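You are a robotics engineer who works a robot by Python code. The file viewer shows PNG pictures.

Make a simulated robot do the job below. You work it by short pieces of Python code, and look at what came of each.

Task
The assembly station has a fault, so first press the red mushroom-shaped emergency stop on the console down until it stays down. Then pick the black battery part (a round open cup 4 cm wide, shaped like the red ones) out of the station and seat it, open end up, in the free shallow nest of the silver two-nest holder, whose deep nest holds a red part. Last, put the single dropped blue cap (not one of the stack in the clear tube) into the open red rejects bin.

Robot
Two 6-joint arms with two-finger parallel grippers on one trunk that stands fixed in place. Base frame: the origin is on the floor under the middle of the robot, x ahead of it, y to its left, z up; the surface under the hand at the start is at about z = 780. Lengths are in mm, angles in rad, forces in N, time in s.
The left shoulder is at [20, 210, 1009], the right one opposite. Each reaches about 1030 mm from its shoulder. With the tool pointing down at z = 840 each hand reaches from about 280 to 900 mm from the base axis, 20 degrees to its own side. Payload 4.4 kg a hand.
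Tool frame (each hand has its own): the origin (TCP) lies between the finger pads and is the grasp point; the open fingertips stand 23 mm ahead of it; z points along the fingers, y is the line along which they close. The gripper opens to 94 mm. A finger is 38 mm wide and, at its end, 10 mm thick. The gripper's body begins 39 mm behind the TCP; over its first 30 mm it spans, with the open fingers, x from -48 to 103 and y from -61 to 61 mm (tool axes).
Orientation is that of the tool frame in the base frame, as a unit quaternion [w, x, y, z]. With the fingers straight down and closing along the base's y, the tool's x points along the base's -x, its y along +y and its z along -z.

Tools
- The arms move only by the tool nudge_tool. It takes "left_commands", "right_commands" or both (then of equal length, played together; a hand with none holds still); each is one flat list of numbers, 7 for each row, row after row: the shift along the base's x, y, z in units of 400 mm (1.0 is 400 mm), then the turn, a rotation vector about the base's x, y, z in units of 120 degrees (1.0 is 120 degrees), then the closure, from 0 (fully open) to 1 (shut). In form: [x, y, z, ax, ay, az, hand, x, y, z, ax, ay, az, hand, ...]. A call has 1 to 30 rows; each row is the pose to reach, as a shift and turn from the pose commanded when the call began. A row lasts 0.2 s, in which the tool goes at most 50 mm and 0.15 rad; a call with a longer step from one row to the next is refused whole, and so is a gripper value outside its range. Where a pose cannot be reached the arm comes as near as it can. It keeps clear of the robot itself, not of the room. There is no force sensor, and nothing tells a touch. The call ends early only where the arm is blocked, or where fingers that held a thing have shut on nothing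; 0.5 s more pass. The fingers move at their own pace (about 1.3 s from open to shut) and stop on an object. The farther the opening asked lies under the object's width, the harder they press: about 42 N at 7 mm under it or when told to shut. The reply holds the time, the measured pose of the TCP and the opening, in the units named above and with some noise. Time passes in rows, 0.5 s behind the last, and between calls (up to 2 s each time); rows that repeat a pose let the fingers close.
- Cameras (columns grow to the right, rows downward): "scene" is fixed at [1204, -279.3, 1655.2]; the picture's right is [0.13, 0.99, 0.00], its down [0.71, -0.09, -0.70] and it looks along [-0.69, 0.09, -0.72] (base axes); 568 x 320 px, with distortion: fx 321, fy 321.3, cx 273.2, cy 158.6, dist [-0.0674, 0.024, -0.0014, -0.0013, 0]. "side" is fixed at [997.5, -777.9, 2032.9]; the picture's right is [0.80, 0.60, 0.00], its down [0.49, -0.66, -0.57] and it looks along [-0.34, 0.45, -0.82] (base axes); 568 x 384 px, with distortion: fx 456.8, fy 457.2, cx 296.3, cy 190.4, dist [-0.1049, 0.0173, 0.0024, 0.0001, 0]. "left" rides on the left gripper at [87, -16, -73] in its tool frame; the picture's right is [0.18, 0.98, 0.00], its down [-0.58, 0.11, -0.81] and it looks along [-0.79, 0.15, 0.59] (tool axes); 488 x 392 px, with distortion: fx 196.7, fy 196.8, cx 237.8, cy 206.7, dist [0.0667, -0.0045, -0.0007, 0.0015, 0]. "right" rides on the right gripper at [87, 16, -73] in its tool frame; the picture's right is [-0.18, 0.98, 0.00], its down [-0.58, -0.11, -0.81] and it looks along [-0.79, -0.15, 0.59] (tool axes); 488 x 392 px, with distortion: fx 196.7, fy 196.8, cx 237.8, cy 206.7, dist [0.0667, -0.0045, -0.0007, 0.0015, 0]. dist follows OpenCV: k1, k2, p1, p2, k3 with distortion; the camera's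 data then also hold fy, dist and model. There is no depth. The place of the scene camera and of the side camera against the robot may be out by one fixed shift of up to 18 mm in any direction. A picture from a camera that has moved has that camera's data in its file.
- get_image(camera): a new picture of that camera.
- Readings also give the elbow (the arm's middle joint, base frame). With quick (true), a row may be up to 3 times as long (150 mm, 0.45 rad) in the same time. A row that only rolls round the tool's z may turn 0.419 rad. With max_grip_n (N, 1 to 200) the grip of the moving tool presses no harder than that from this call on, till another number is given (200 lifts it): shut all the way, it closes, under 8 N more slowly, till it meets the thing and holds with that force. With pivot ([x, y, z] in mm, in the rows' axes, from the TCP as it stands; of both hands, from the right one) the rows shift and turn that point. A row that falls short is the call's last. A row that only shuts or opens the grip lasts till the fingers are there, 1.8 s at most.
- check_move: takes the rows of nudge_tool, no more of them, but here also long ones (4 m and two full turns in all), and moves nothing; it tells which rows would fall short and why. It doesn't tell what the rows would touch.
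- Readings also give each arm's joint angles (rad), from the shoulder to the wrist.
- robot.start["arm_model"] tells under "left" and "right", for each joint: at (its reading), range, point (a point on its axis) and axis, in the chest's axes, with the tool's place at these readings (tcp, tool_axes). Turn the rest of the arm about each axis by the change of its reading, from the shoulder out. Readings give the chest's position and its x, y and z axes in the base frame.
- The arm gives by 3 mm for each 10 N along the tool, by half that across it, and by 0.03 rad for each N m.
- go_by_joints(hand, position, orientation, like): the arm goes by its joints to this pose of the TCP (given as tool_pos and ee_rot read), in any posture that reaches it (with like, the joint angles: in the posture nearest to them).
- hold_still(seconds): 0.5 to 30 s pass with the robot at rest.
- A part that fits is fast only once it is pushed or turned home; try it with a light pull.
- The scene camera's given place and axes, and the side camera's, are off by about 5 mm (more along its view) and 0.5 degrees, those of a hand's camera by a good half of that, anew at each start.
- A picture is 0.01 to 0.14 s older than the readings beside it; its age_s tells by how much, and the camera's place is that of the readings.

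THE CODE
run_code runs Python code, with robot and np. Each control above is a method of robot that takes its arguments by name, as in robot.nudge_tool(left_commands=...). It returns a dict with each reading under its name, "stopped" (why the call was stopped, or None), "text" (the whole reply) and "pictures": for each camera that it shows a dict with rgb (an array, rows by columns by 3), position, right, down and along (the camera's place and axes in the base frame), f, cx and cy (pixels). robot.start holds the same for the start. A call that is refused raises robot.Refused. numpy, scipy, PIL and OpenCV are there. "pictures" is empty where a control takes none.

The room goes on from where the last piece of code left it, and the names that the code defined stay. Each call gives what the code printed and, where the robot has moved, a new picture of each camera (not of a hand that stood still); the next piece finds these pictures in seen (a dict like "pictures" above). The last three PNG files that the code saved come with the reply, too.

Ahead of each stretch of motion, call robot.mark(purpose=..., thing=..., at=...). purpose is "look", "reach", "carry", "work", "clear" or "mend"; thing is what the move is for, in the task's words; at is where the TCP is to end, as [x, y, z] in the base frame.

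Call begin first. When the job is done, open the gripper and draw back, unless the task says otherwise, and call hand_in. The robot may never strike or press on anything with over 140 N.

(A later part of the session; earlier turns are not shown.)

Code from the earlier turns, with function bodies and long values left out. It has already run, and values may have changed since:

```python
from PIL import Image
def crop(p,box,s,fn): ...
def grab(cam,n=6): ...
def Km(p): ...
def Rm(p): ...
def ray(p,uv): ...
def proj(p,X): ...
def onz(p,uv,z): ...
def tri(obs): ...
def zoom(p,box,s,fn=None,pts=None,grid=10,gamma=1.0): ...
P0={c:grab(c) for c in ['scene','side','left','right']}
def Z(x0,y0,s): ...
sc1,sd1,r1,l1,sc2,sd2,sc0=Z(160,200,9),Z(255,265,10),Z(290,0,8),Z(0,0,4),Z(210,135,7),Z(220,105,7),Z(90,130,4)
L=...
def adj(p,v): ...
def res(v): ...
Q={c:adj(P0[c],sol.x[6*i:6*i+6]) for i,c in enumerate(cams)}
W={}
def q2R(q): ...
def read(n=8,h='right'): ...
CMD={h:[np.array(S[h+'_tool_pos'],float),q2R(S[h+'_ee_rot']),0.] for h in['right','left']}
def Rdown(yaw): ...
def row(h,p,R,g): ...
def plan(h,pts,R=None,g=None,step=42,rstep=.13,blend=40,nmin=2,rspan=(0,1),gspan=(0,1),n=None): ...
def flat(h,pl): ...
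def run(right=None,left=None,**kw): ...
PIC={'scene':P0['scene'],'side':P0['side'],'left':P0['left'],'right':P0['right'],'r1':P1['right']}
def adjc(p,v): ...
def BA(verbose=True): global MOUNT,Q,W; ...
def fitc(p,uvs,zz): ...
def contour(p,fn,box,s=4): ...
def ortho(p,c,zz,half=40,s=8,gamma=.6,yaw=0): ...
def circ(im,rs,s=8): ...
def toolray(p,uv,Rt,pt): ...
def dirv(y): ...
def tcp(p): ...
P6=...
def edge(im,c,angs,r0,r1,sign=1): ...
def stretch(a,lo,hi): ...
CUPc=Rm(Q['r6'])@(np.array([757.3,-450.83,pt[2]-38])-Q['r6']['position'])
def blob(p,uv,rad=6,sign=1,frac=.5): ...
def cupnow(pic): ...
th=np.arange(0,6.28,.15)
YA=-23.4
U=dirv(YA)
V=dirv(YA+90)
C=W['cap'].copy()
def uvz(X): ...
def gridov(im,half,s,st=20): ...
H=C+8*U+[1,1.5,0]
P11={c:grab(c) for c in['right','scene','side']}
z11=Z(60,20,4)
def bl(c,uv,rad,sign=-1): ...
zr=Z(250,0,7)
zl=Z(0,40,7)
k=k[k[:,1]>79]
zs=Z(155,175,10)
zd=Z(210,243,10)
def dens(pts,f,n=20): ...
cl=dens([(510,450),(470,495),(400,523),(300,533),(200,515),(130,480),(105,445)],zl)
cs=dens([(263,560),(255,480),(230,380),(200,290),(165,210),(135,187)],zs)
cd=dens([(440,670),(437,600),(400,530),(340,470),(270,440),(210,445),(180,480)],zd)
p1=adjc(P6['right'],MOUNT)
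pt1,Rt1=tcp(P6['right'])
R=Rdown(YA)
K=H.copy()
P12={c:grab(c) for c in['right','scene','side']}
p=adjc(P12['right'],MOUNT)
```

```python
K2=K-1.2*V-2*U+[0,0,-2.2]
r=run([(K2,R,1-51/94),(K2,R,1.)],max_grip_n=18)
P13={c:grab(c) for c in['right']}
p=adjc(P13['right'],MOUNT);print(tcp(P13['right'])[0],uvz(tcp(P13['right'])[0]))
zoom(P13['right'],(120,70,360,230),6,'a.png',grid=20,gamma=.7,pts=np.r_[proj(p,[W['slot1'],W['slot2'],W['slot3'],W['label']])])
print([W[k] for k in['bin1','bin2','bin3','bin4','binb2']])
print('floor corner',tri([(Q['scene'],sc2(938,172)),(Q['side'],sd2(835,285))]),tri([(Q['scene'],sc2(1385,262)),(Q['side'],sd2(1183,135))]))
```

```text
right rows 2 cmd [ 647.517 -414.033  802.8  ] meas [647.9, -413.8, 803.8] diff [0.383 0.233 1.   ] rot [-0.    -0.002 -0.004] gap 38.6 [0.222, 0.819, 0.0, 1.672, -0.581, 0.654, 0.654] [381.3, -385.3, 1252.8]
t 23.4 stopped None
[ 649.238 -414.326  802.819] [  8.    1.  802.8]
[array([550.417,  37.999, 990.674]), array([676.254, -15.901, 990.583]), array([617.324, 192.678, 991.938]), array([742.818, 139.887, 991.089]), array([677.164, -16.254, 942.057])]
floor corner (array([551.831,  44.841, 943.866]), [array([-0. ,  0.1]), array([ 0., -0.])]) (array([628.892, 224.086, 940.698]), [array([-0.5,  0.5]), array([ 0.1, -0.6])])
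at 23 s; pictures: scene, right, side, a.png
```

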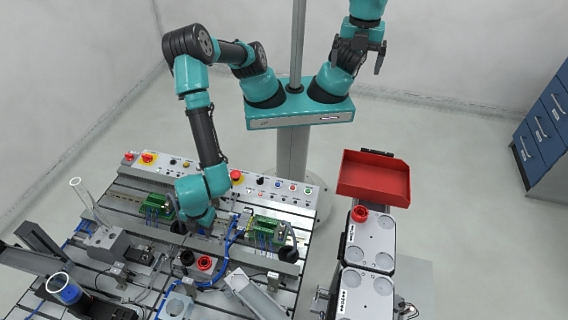

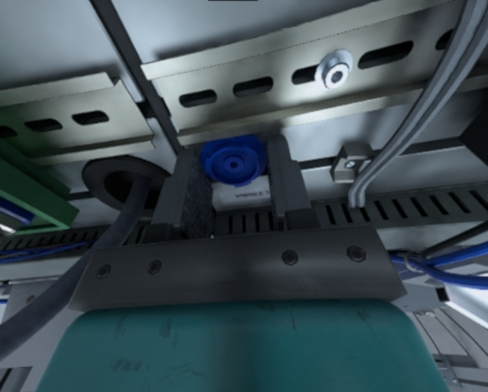

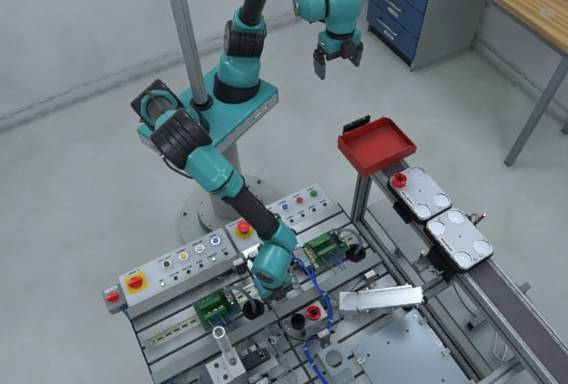

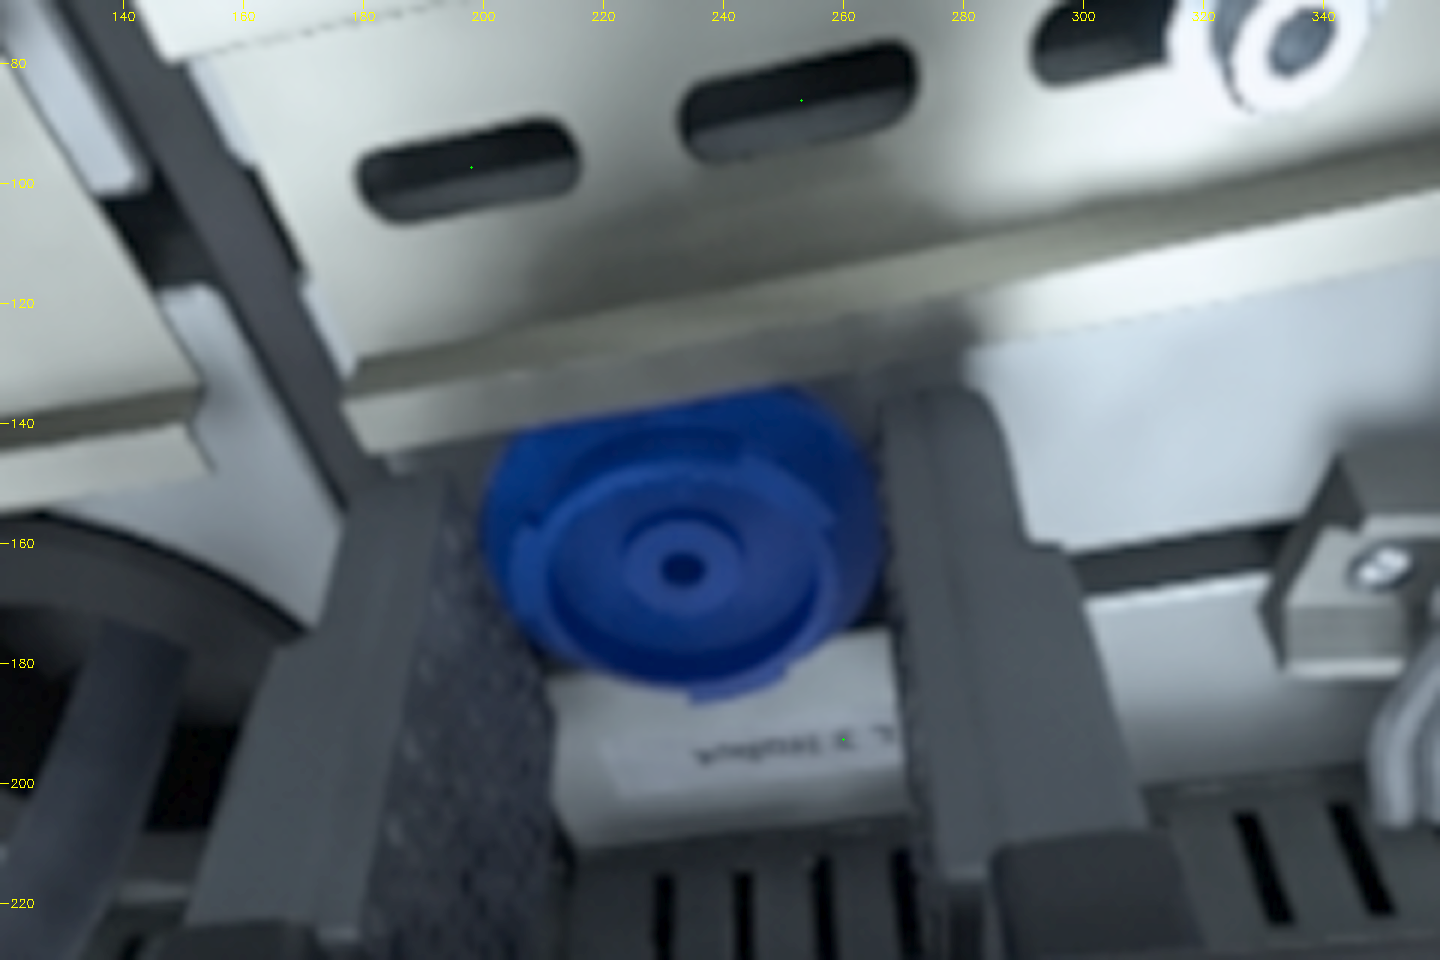

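```python
B=(W['bin1']+W['bin2'])/2+78*V+6*U;B[2]=970
robot.mark(purpose='carry',thing='dropped blue cap',at=B.round(1).tolist())
r=run([(K2+a*U+[0,0,b],R,1.) for a,b in((2.5,2.5),(4,9),(4,21),(4,35))])
P14={c:grab(c) for c in['right']}
Image.fromarray(np.hstack([zoom(X['right'],(180,110,300,210),6,grid=20,gamma=.7) for X in(P13,P14)])).save('a.png')
for dy in(150,200,250,300,350):
    pr=plan('right',[np.r_[CMD['right'][0][:2],960],B-330*V+[0,0,95],B+[0,0,95],B+[0,0,40]],R,1.,step=40,blend=60)
    pl=plan('left',[CMD['left'][0]+[0,dy,0]],n=len(pr)-5);pl+=[pl[-1]]*5
    pr2=pr+[(B,R,1.)];pl2=pl+[pl[-1]]
    print(dy,len(pr),robot.check_move(right_commands=flat('right',pr2),left_commands=flat('left',pl2))['text'])
print(np.array([x[0] for x in pr]).round(0))
```

```text
right rows 4 cmd [ 651.188 -415.621  837.8  ] meas [651.4, -417.9, 837.3] diff [ 0.212 -2.279 -0.5  ] rot [ 0.001 -0.004 -0.002] gap 38.6 [0.204, 0.773, 0.0, 1.655, -0.539, 0.712, 0.618] [371.0, -381.8, 1270.8]
t 24.6 stopped None
150 25 every row is in reach
200 25 every row is in reach
250 25 every row is in reach
300 25 every row is in reach
350 25 every row is in reach
[[ 651. -416.  841.]
 [ 651. -416.  850.]
 [ 651. -416.  866.]
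 [ 651. -416.  887.]
 [ 651. -415.  915.]
 [ 645. -406.  947.]
 [ 630. -385.  975.]
 [ 611. -357.  992.]
 [ 591. -328. 1008.]
 [ 571. -299. 1024.]
 [ 551. -270. 1039.]
 [ 536. -238. 1054.]
 [ 533. -201. 1063.]
 [ 544. -164. 1065.]
 [ 559. -129. 1065.]
 [ 575.  -93. 1065.]
 [ 590.  -58. 1065.]
 [ 605.  -23. 1065.]
 [ 621.   13. 1065.]
 [ 634.   44. 1064.]
 [ 644.   67. 1055.]
 [ 649.   79. 1038.]
 [ 650.   80. 1022.]
 [ 650.   80. 1013.]
 [ 650.   80. 1010.]]
at 25 s; pictures: scene, right, side, a.png
```

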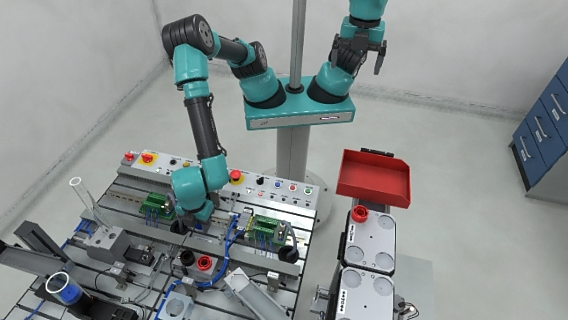

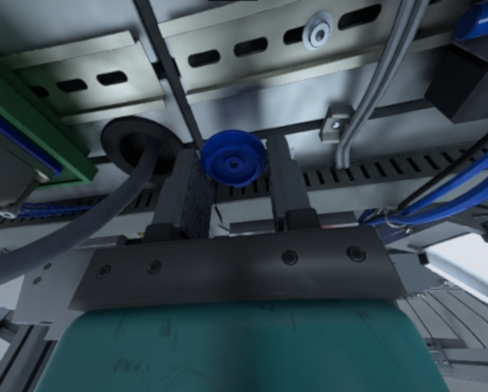

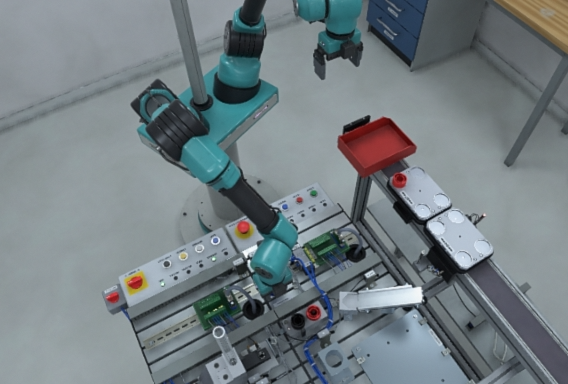

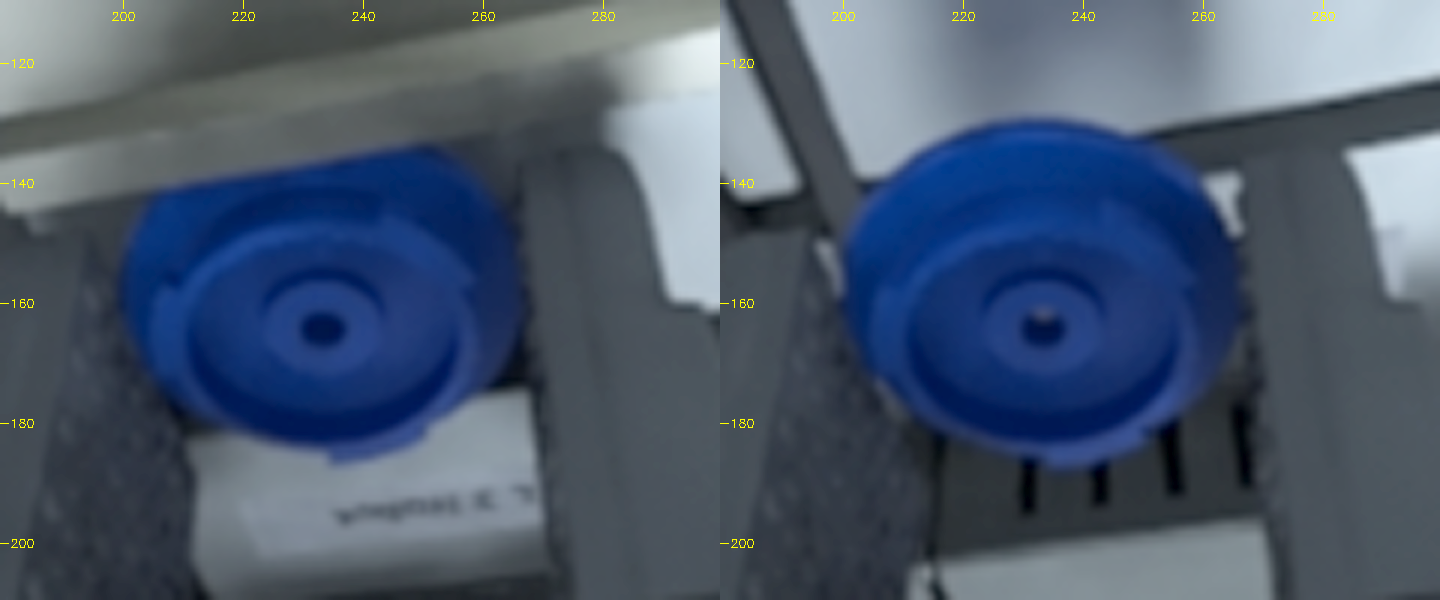

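```python
pr=plan('right',[np.r_[CMD['right'][0][:2],950],(650,-170,1058),B+[0,0,88],B+[0,0,25]],R,1.,step=42,blend=55)
pl=plan('left',[CMD['left'][0]+[0,220,0]],n=len(pr)-8);pl+=[pl[-1]]*8
print(np.array([x[0] for x in pr]).round(0)[-10:])
r=run(pr,pl)
P15={c:grab(c) for c in['right','scene','side','left']}
p=adjc(P15['right'],MOUNT)
zoom(P15['right'],(0,0,488,300),3,'a.png',grid=20,gamma=.8,pts=proj(p,[W[k] for k in['bin2','bin4']]+[W['binb2']+a*V for a in range(0,200,10)]))
```

```text
[[ 650. -126. 1058.]
 [ 650.  -86. 1058.]
 [ 650.  -46. 1058.]
 [ 650.   -6. 1058.]
 [ 650.   34. 1058.]
 [ 650.   65. 1048.]
 [ 650.   79. 1028.]
 [ 650.   80. 1010.]
 [ 650.   80.  999.]
 [ 650.   80.  995.]]
right rows 22 cmd [649.82   80.251 995.   ] meas [648.3, 79.2, 996.8] diff [-1.52  -1.051  1.8  ] rot [ 0.002 -0.002 -0.002] gap 38.6 [-0.574, 0.894, 0.0, 1.428, -0.342, 1.04, 1.192] [346.8, -101.6, 1325.8]
left rows 22 cmd [ 529.   248.1 1272.4] meas [530.4, 248.9, 1273.1] diff [1.4 0.8 0.7] rot [0. 0. 0.] gap 94.0 [-0.349, 0.222, 0.0, 1.569, -0.33, 1.477, -0.016] [150.6, 319.6, 1443.7]
t 29.2 stopped None
at 29 s; pictures: scene, right, left, side, a.png
```

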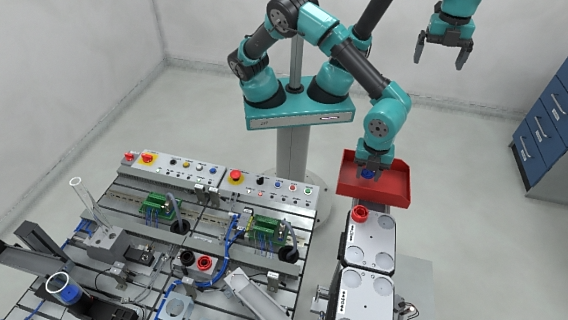

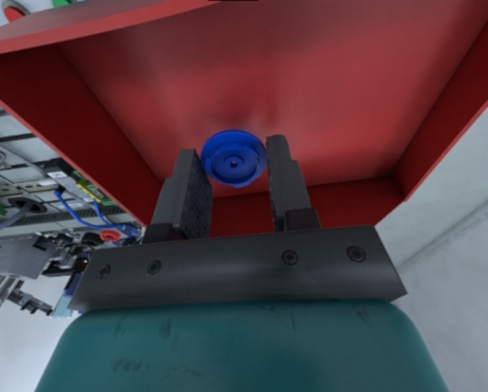

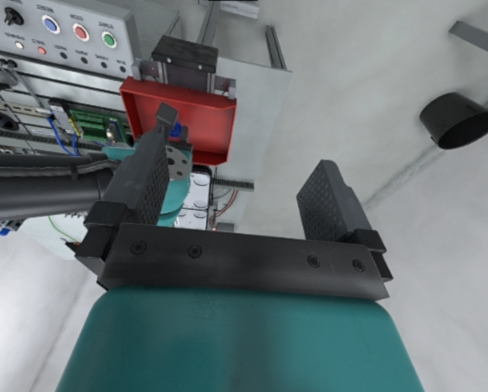

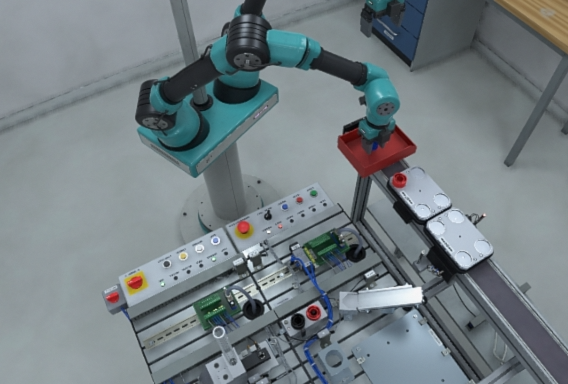

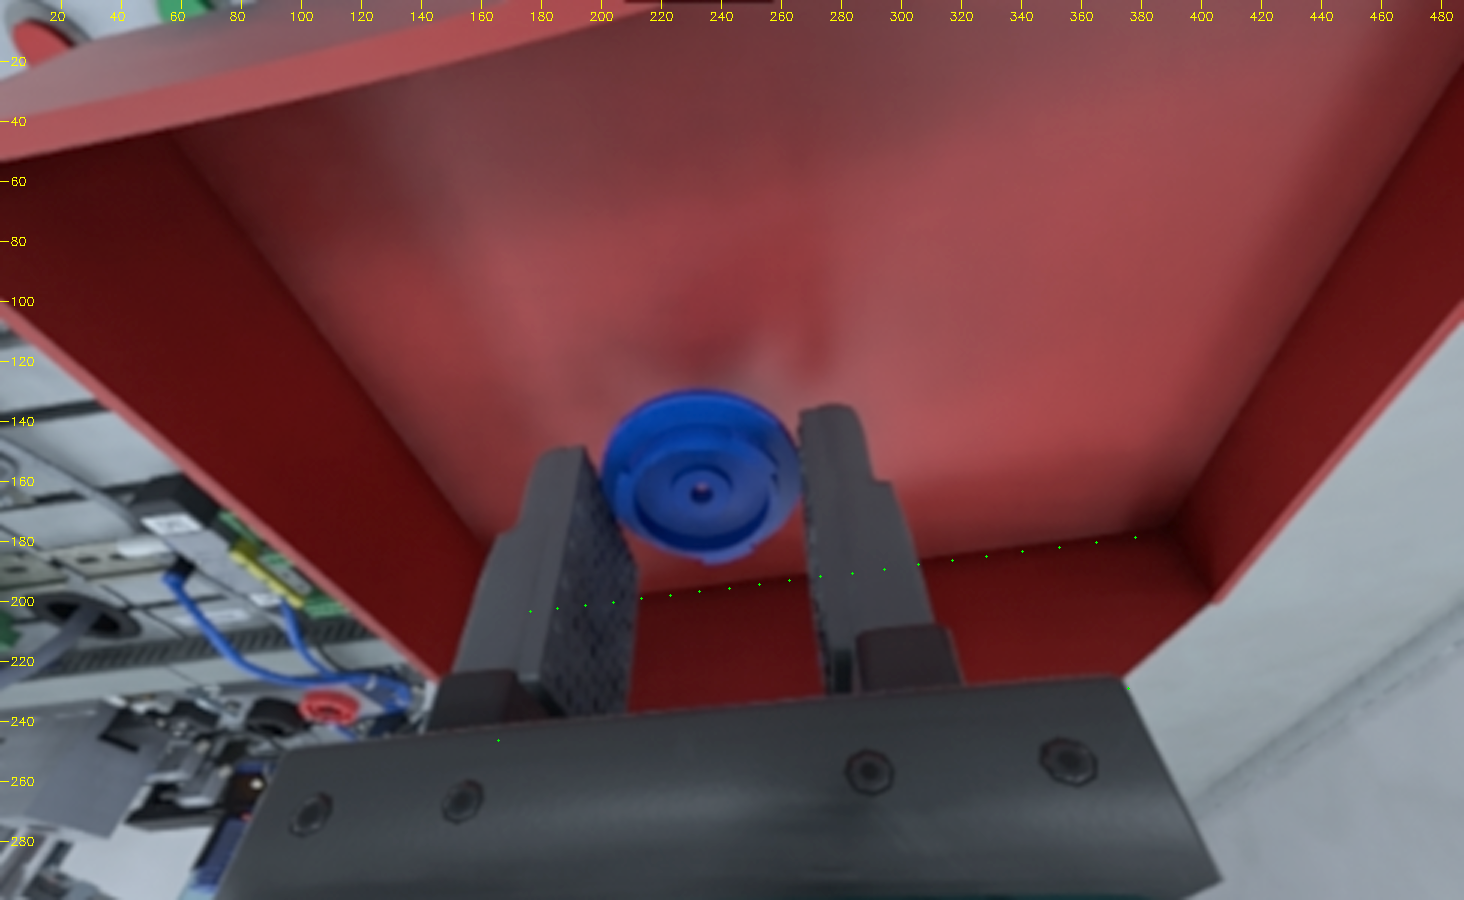

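```python
B2=B+[0,0,-2]
r=run([(B2+[0,0,a],R,1.) for a in(21,11,4,0)]+[(B2,R,1-58/94)])
E=B2+[0,0,150]-40*V
robot.mark(purpose='clear',thing='dropped blue cap',at=E.round(1).tolist())
r=run(plan('right',[B2+[0,0,85],E],R,0.,step=35,blend=30,gspan=(.1,.8)))
P16={c:grab(c) for c in['right','scene','side','left']}
Image.fromarray(np.vstack([zoom(X['scene'],(60,130,430,320),4,grid=0) for X in(P0,P16)])).save('a.png')
Image.fromarray(np.hstack([zoom(X['side'],(220,105,440,355),4,grid=0) for X in(P0,P16)])).save('b.png')
Image.fromarray(np.hstack([circ(ortho(dict(Q[c],rgb=P16[c]['rgb']),W['nest'],834,40,7),[20],7) for c in['scene','side']]+[zoom(P16['right'],(170,0,310,140),4)])).save('c.png')
```

```text
right rows 5 cmd [649.82   80.251 968.   ] meas [649.1, 78.1, 968.1] diff [-0.72  -2.151  0.1  ] rot [ 0.002 -0.002 -0.002] gap 57.8 [-0.562, 0.92, 0.0, 1.456, -0.356, 0.988, 1.204] [355.1, -95.7, 1316.2]
t 30.5 stopped None
right rows 7 cmd [ 633.934   43.541 1118.   ] meas [631.6, 43.3, 1118.7] diff [-2.334 -0.241  0.7  ] rot [ 0.003  0.004 -0.002] gap 94.2 [-0.597, 0.738, 0.0, 1.365, -0.297, 1.255, 1.133] [306.4, -137.4, 1374.9]
t 32.4 stopped None
at 32 s; pictures: scene, right, side, a.png, b.png, c.png
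```

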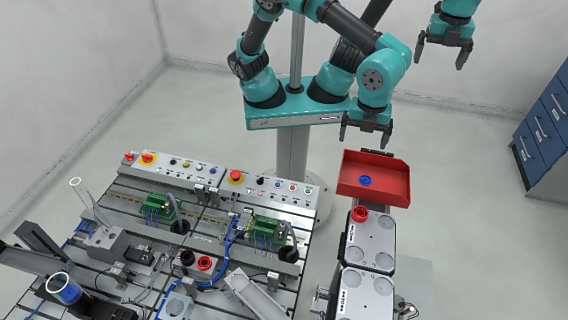

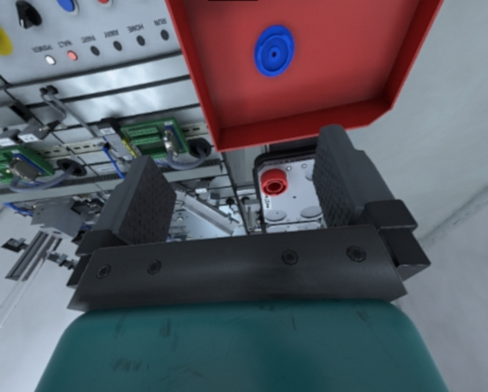

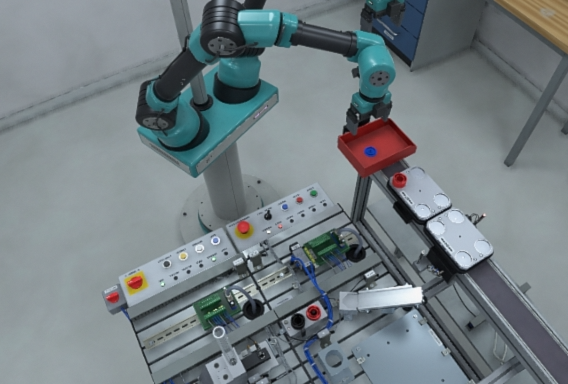

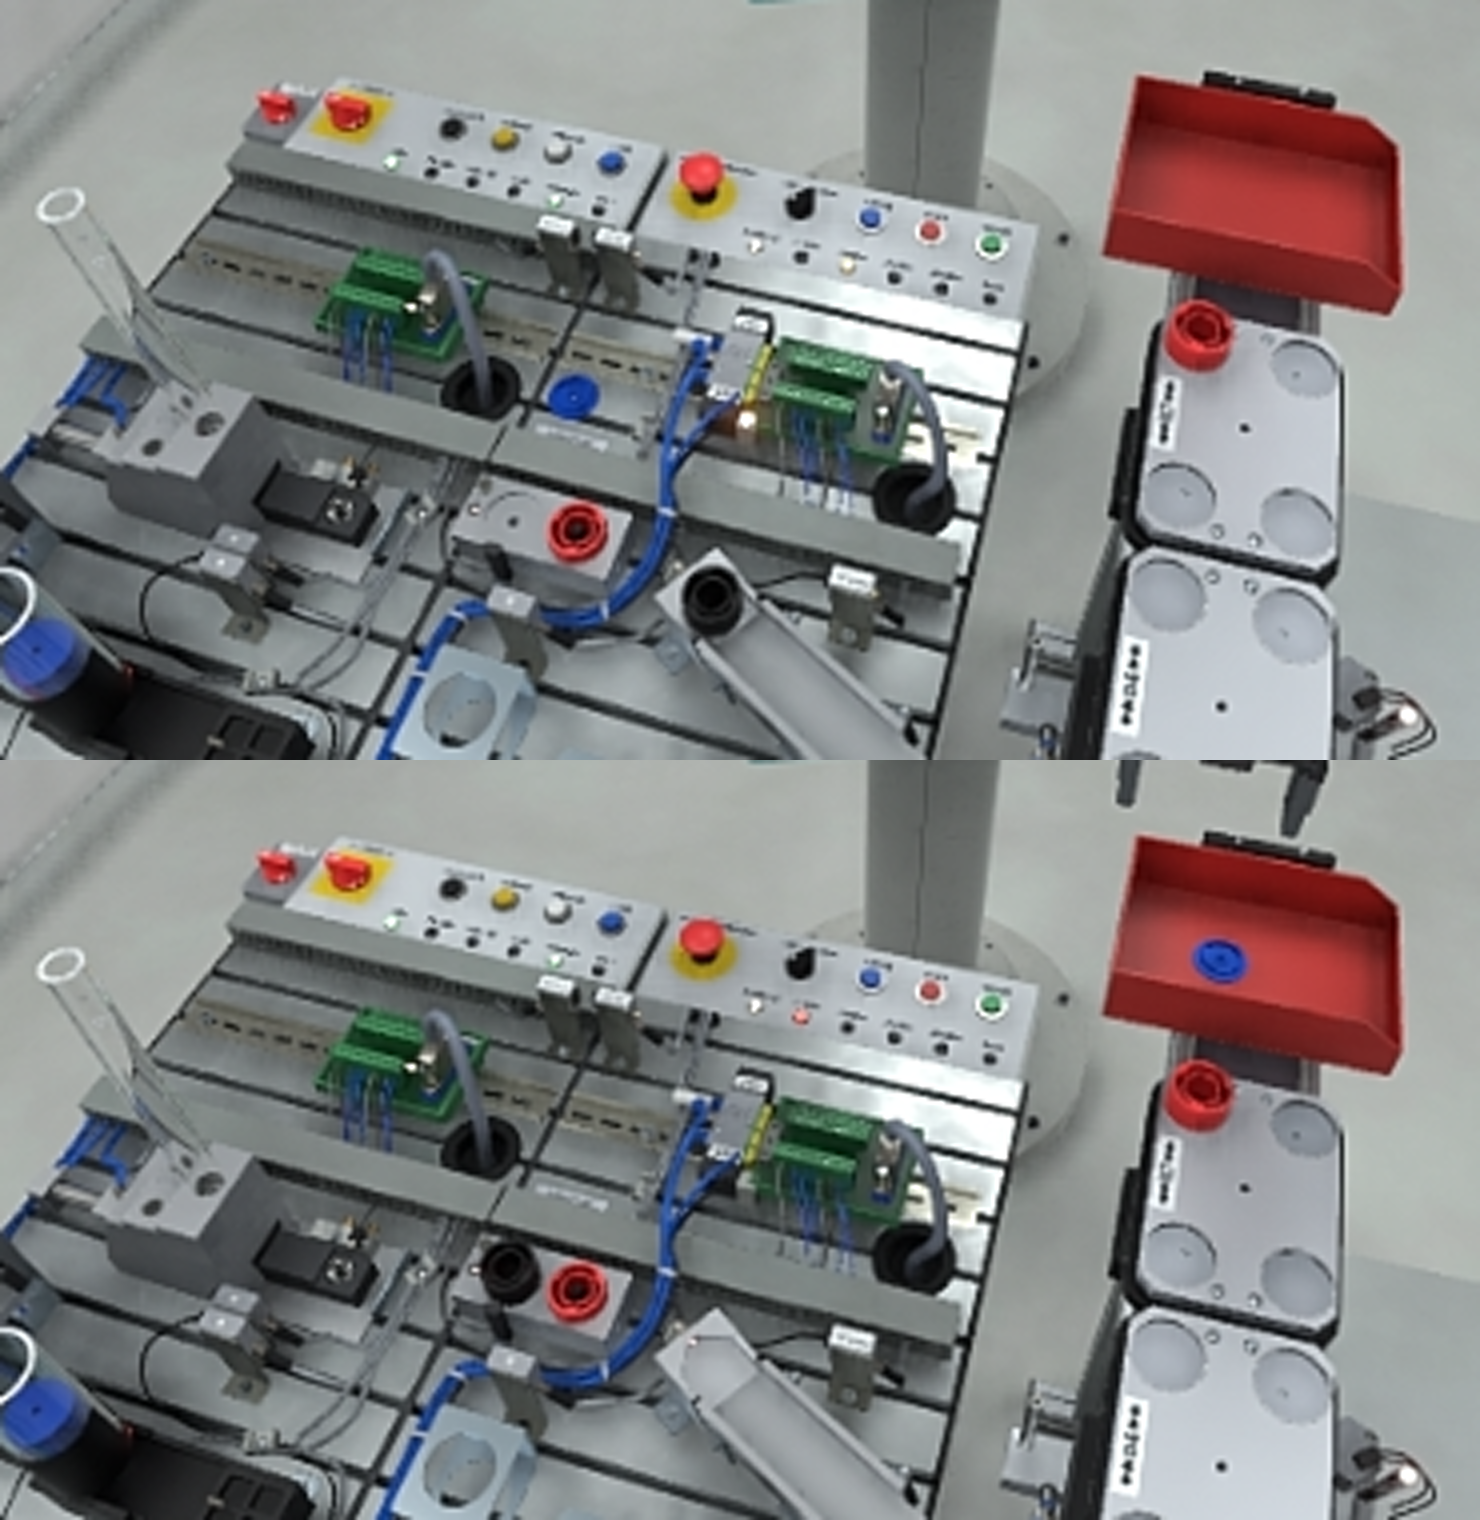

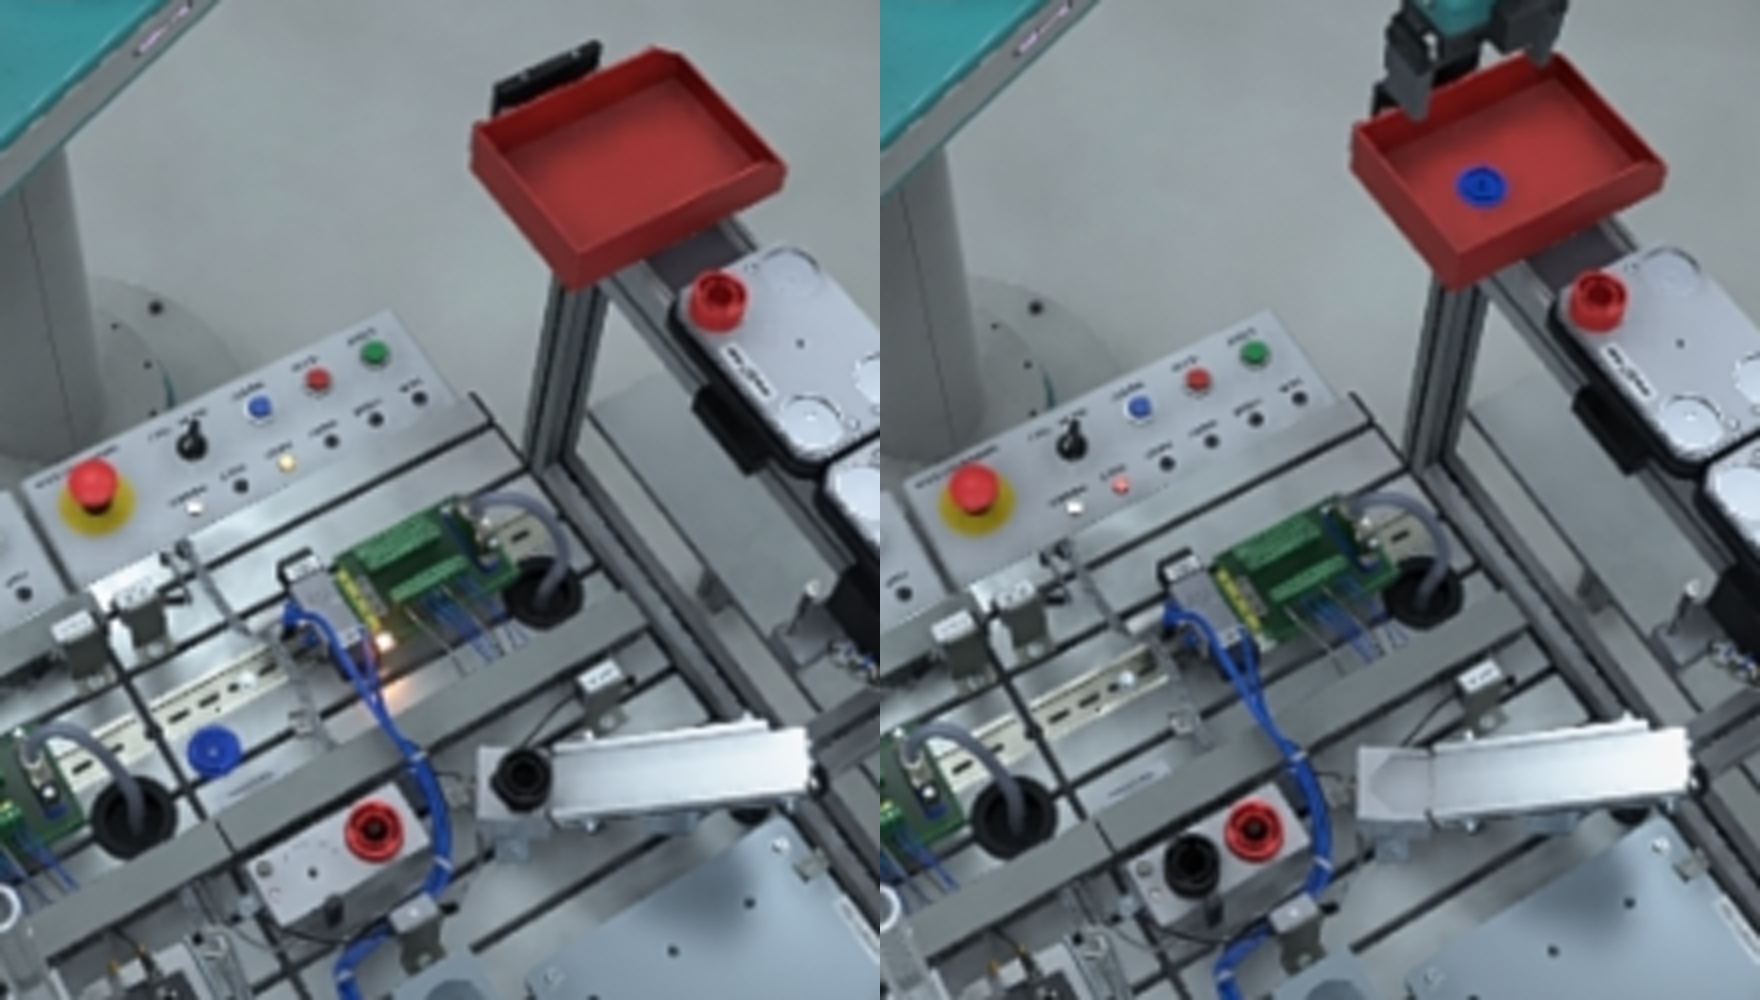

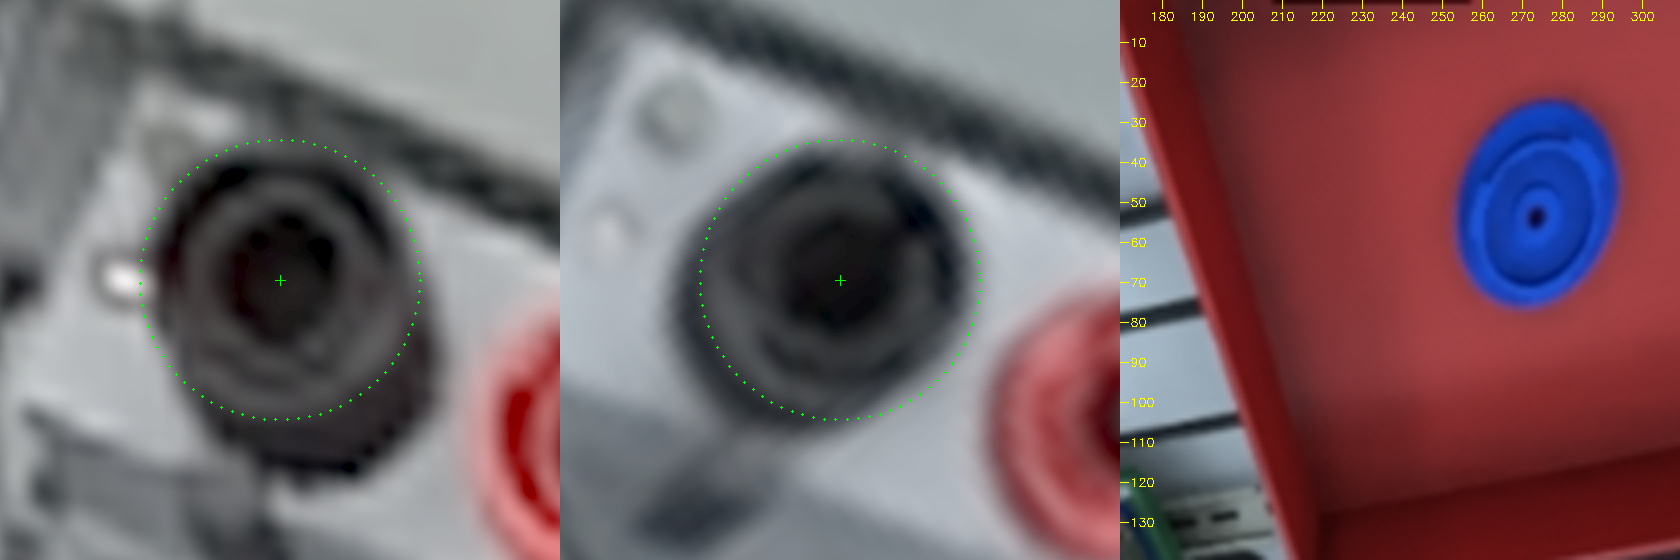

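Request:
hand_in()

```text
Handed in.
```

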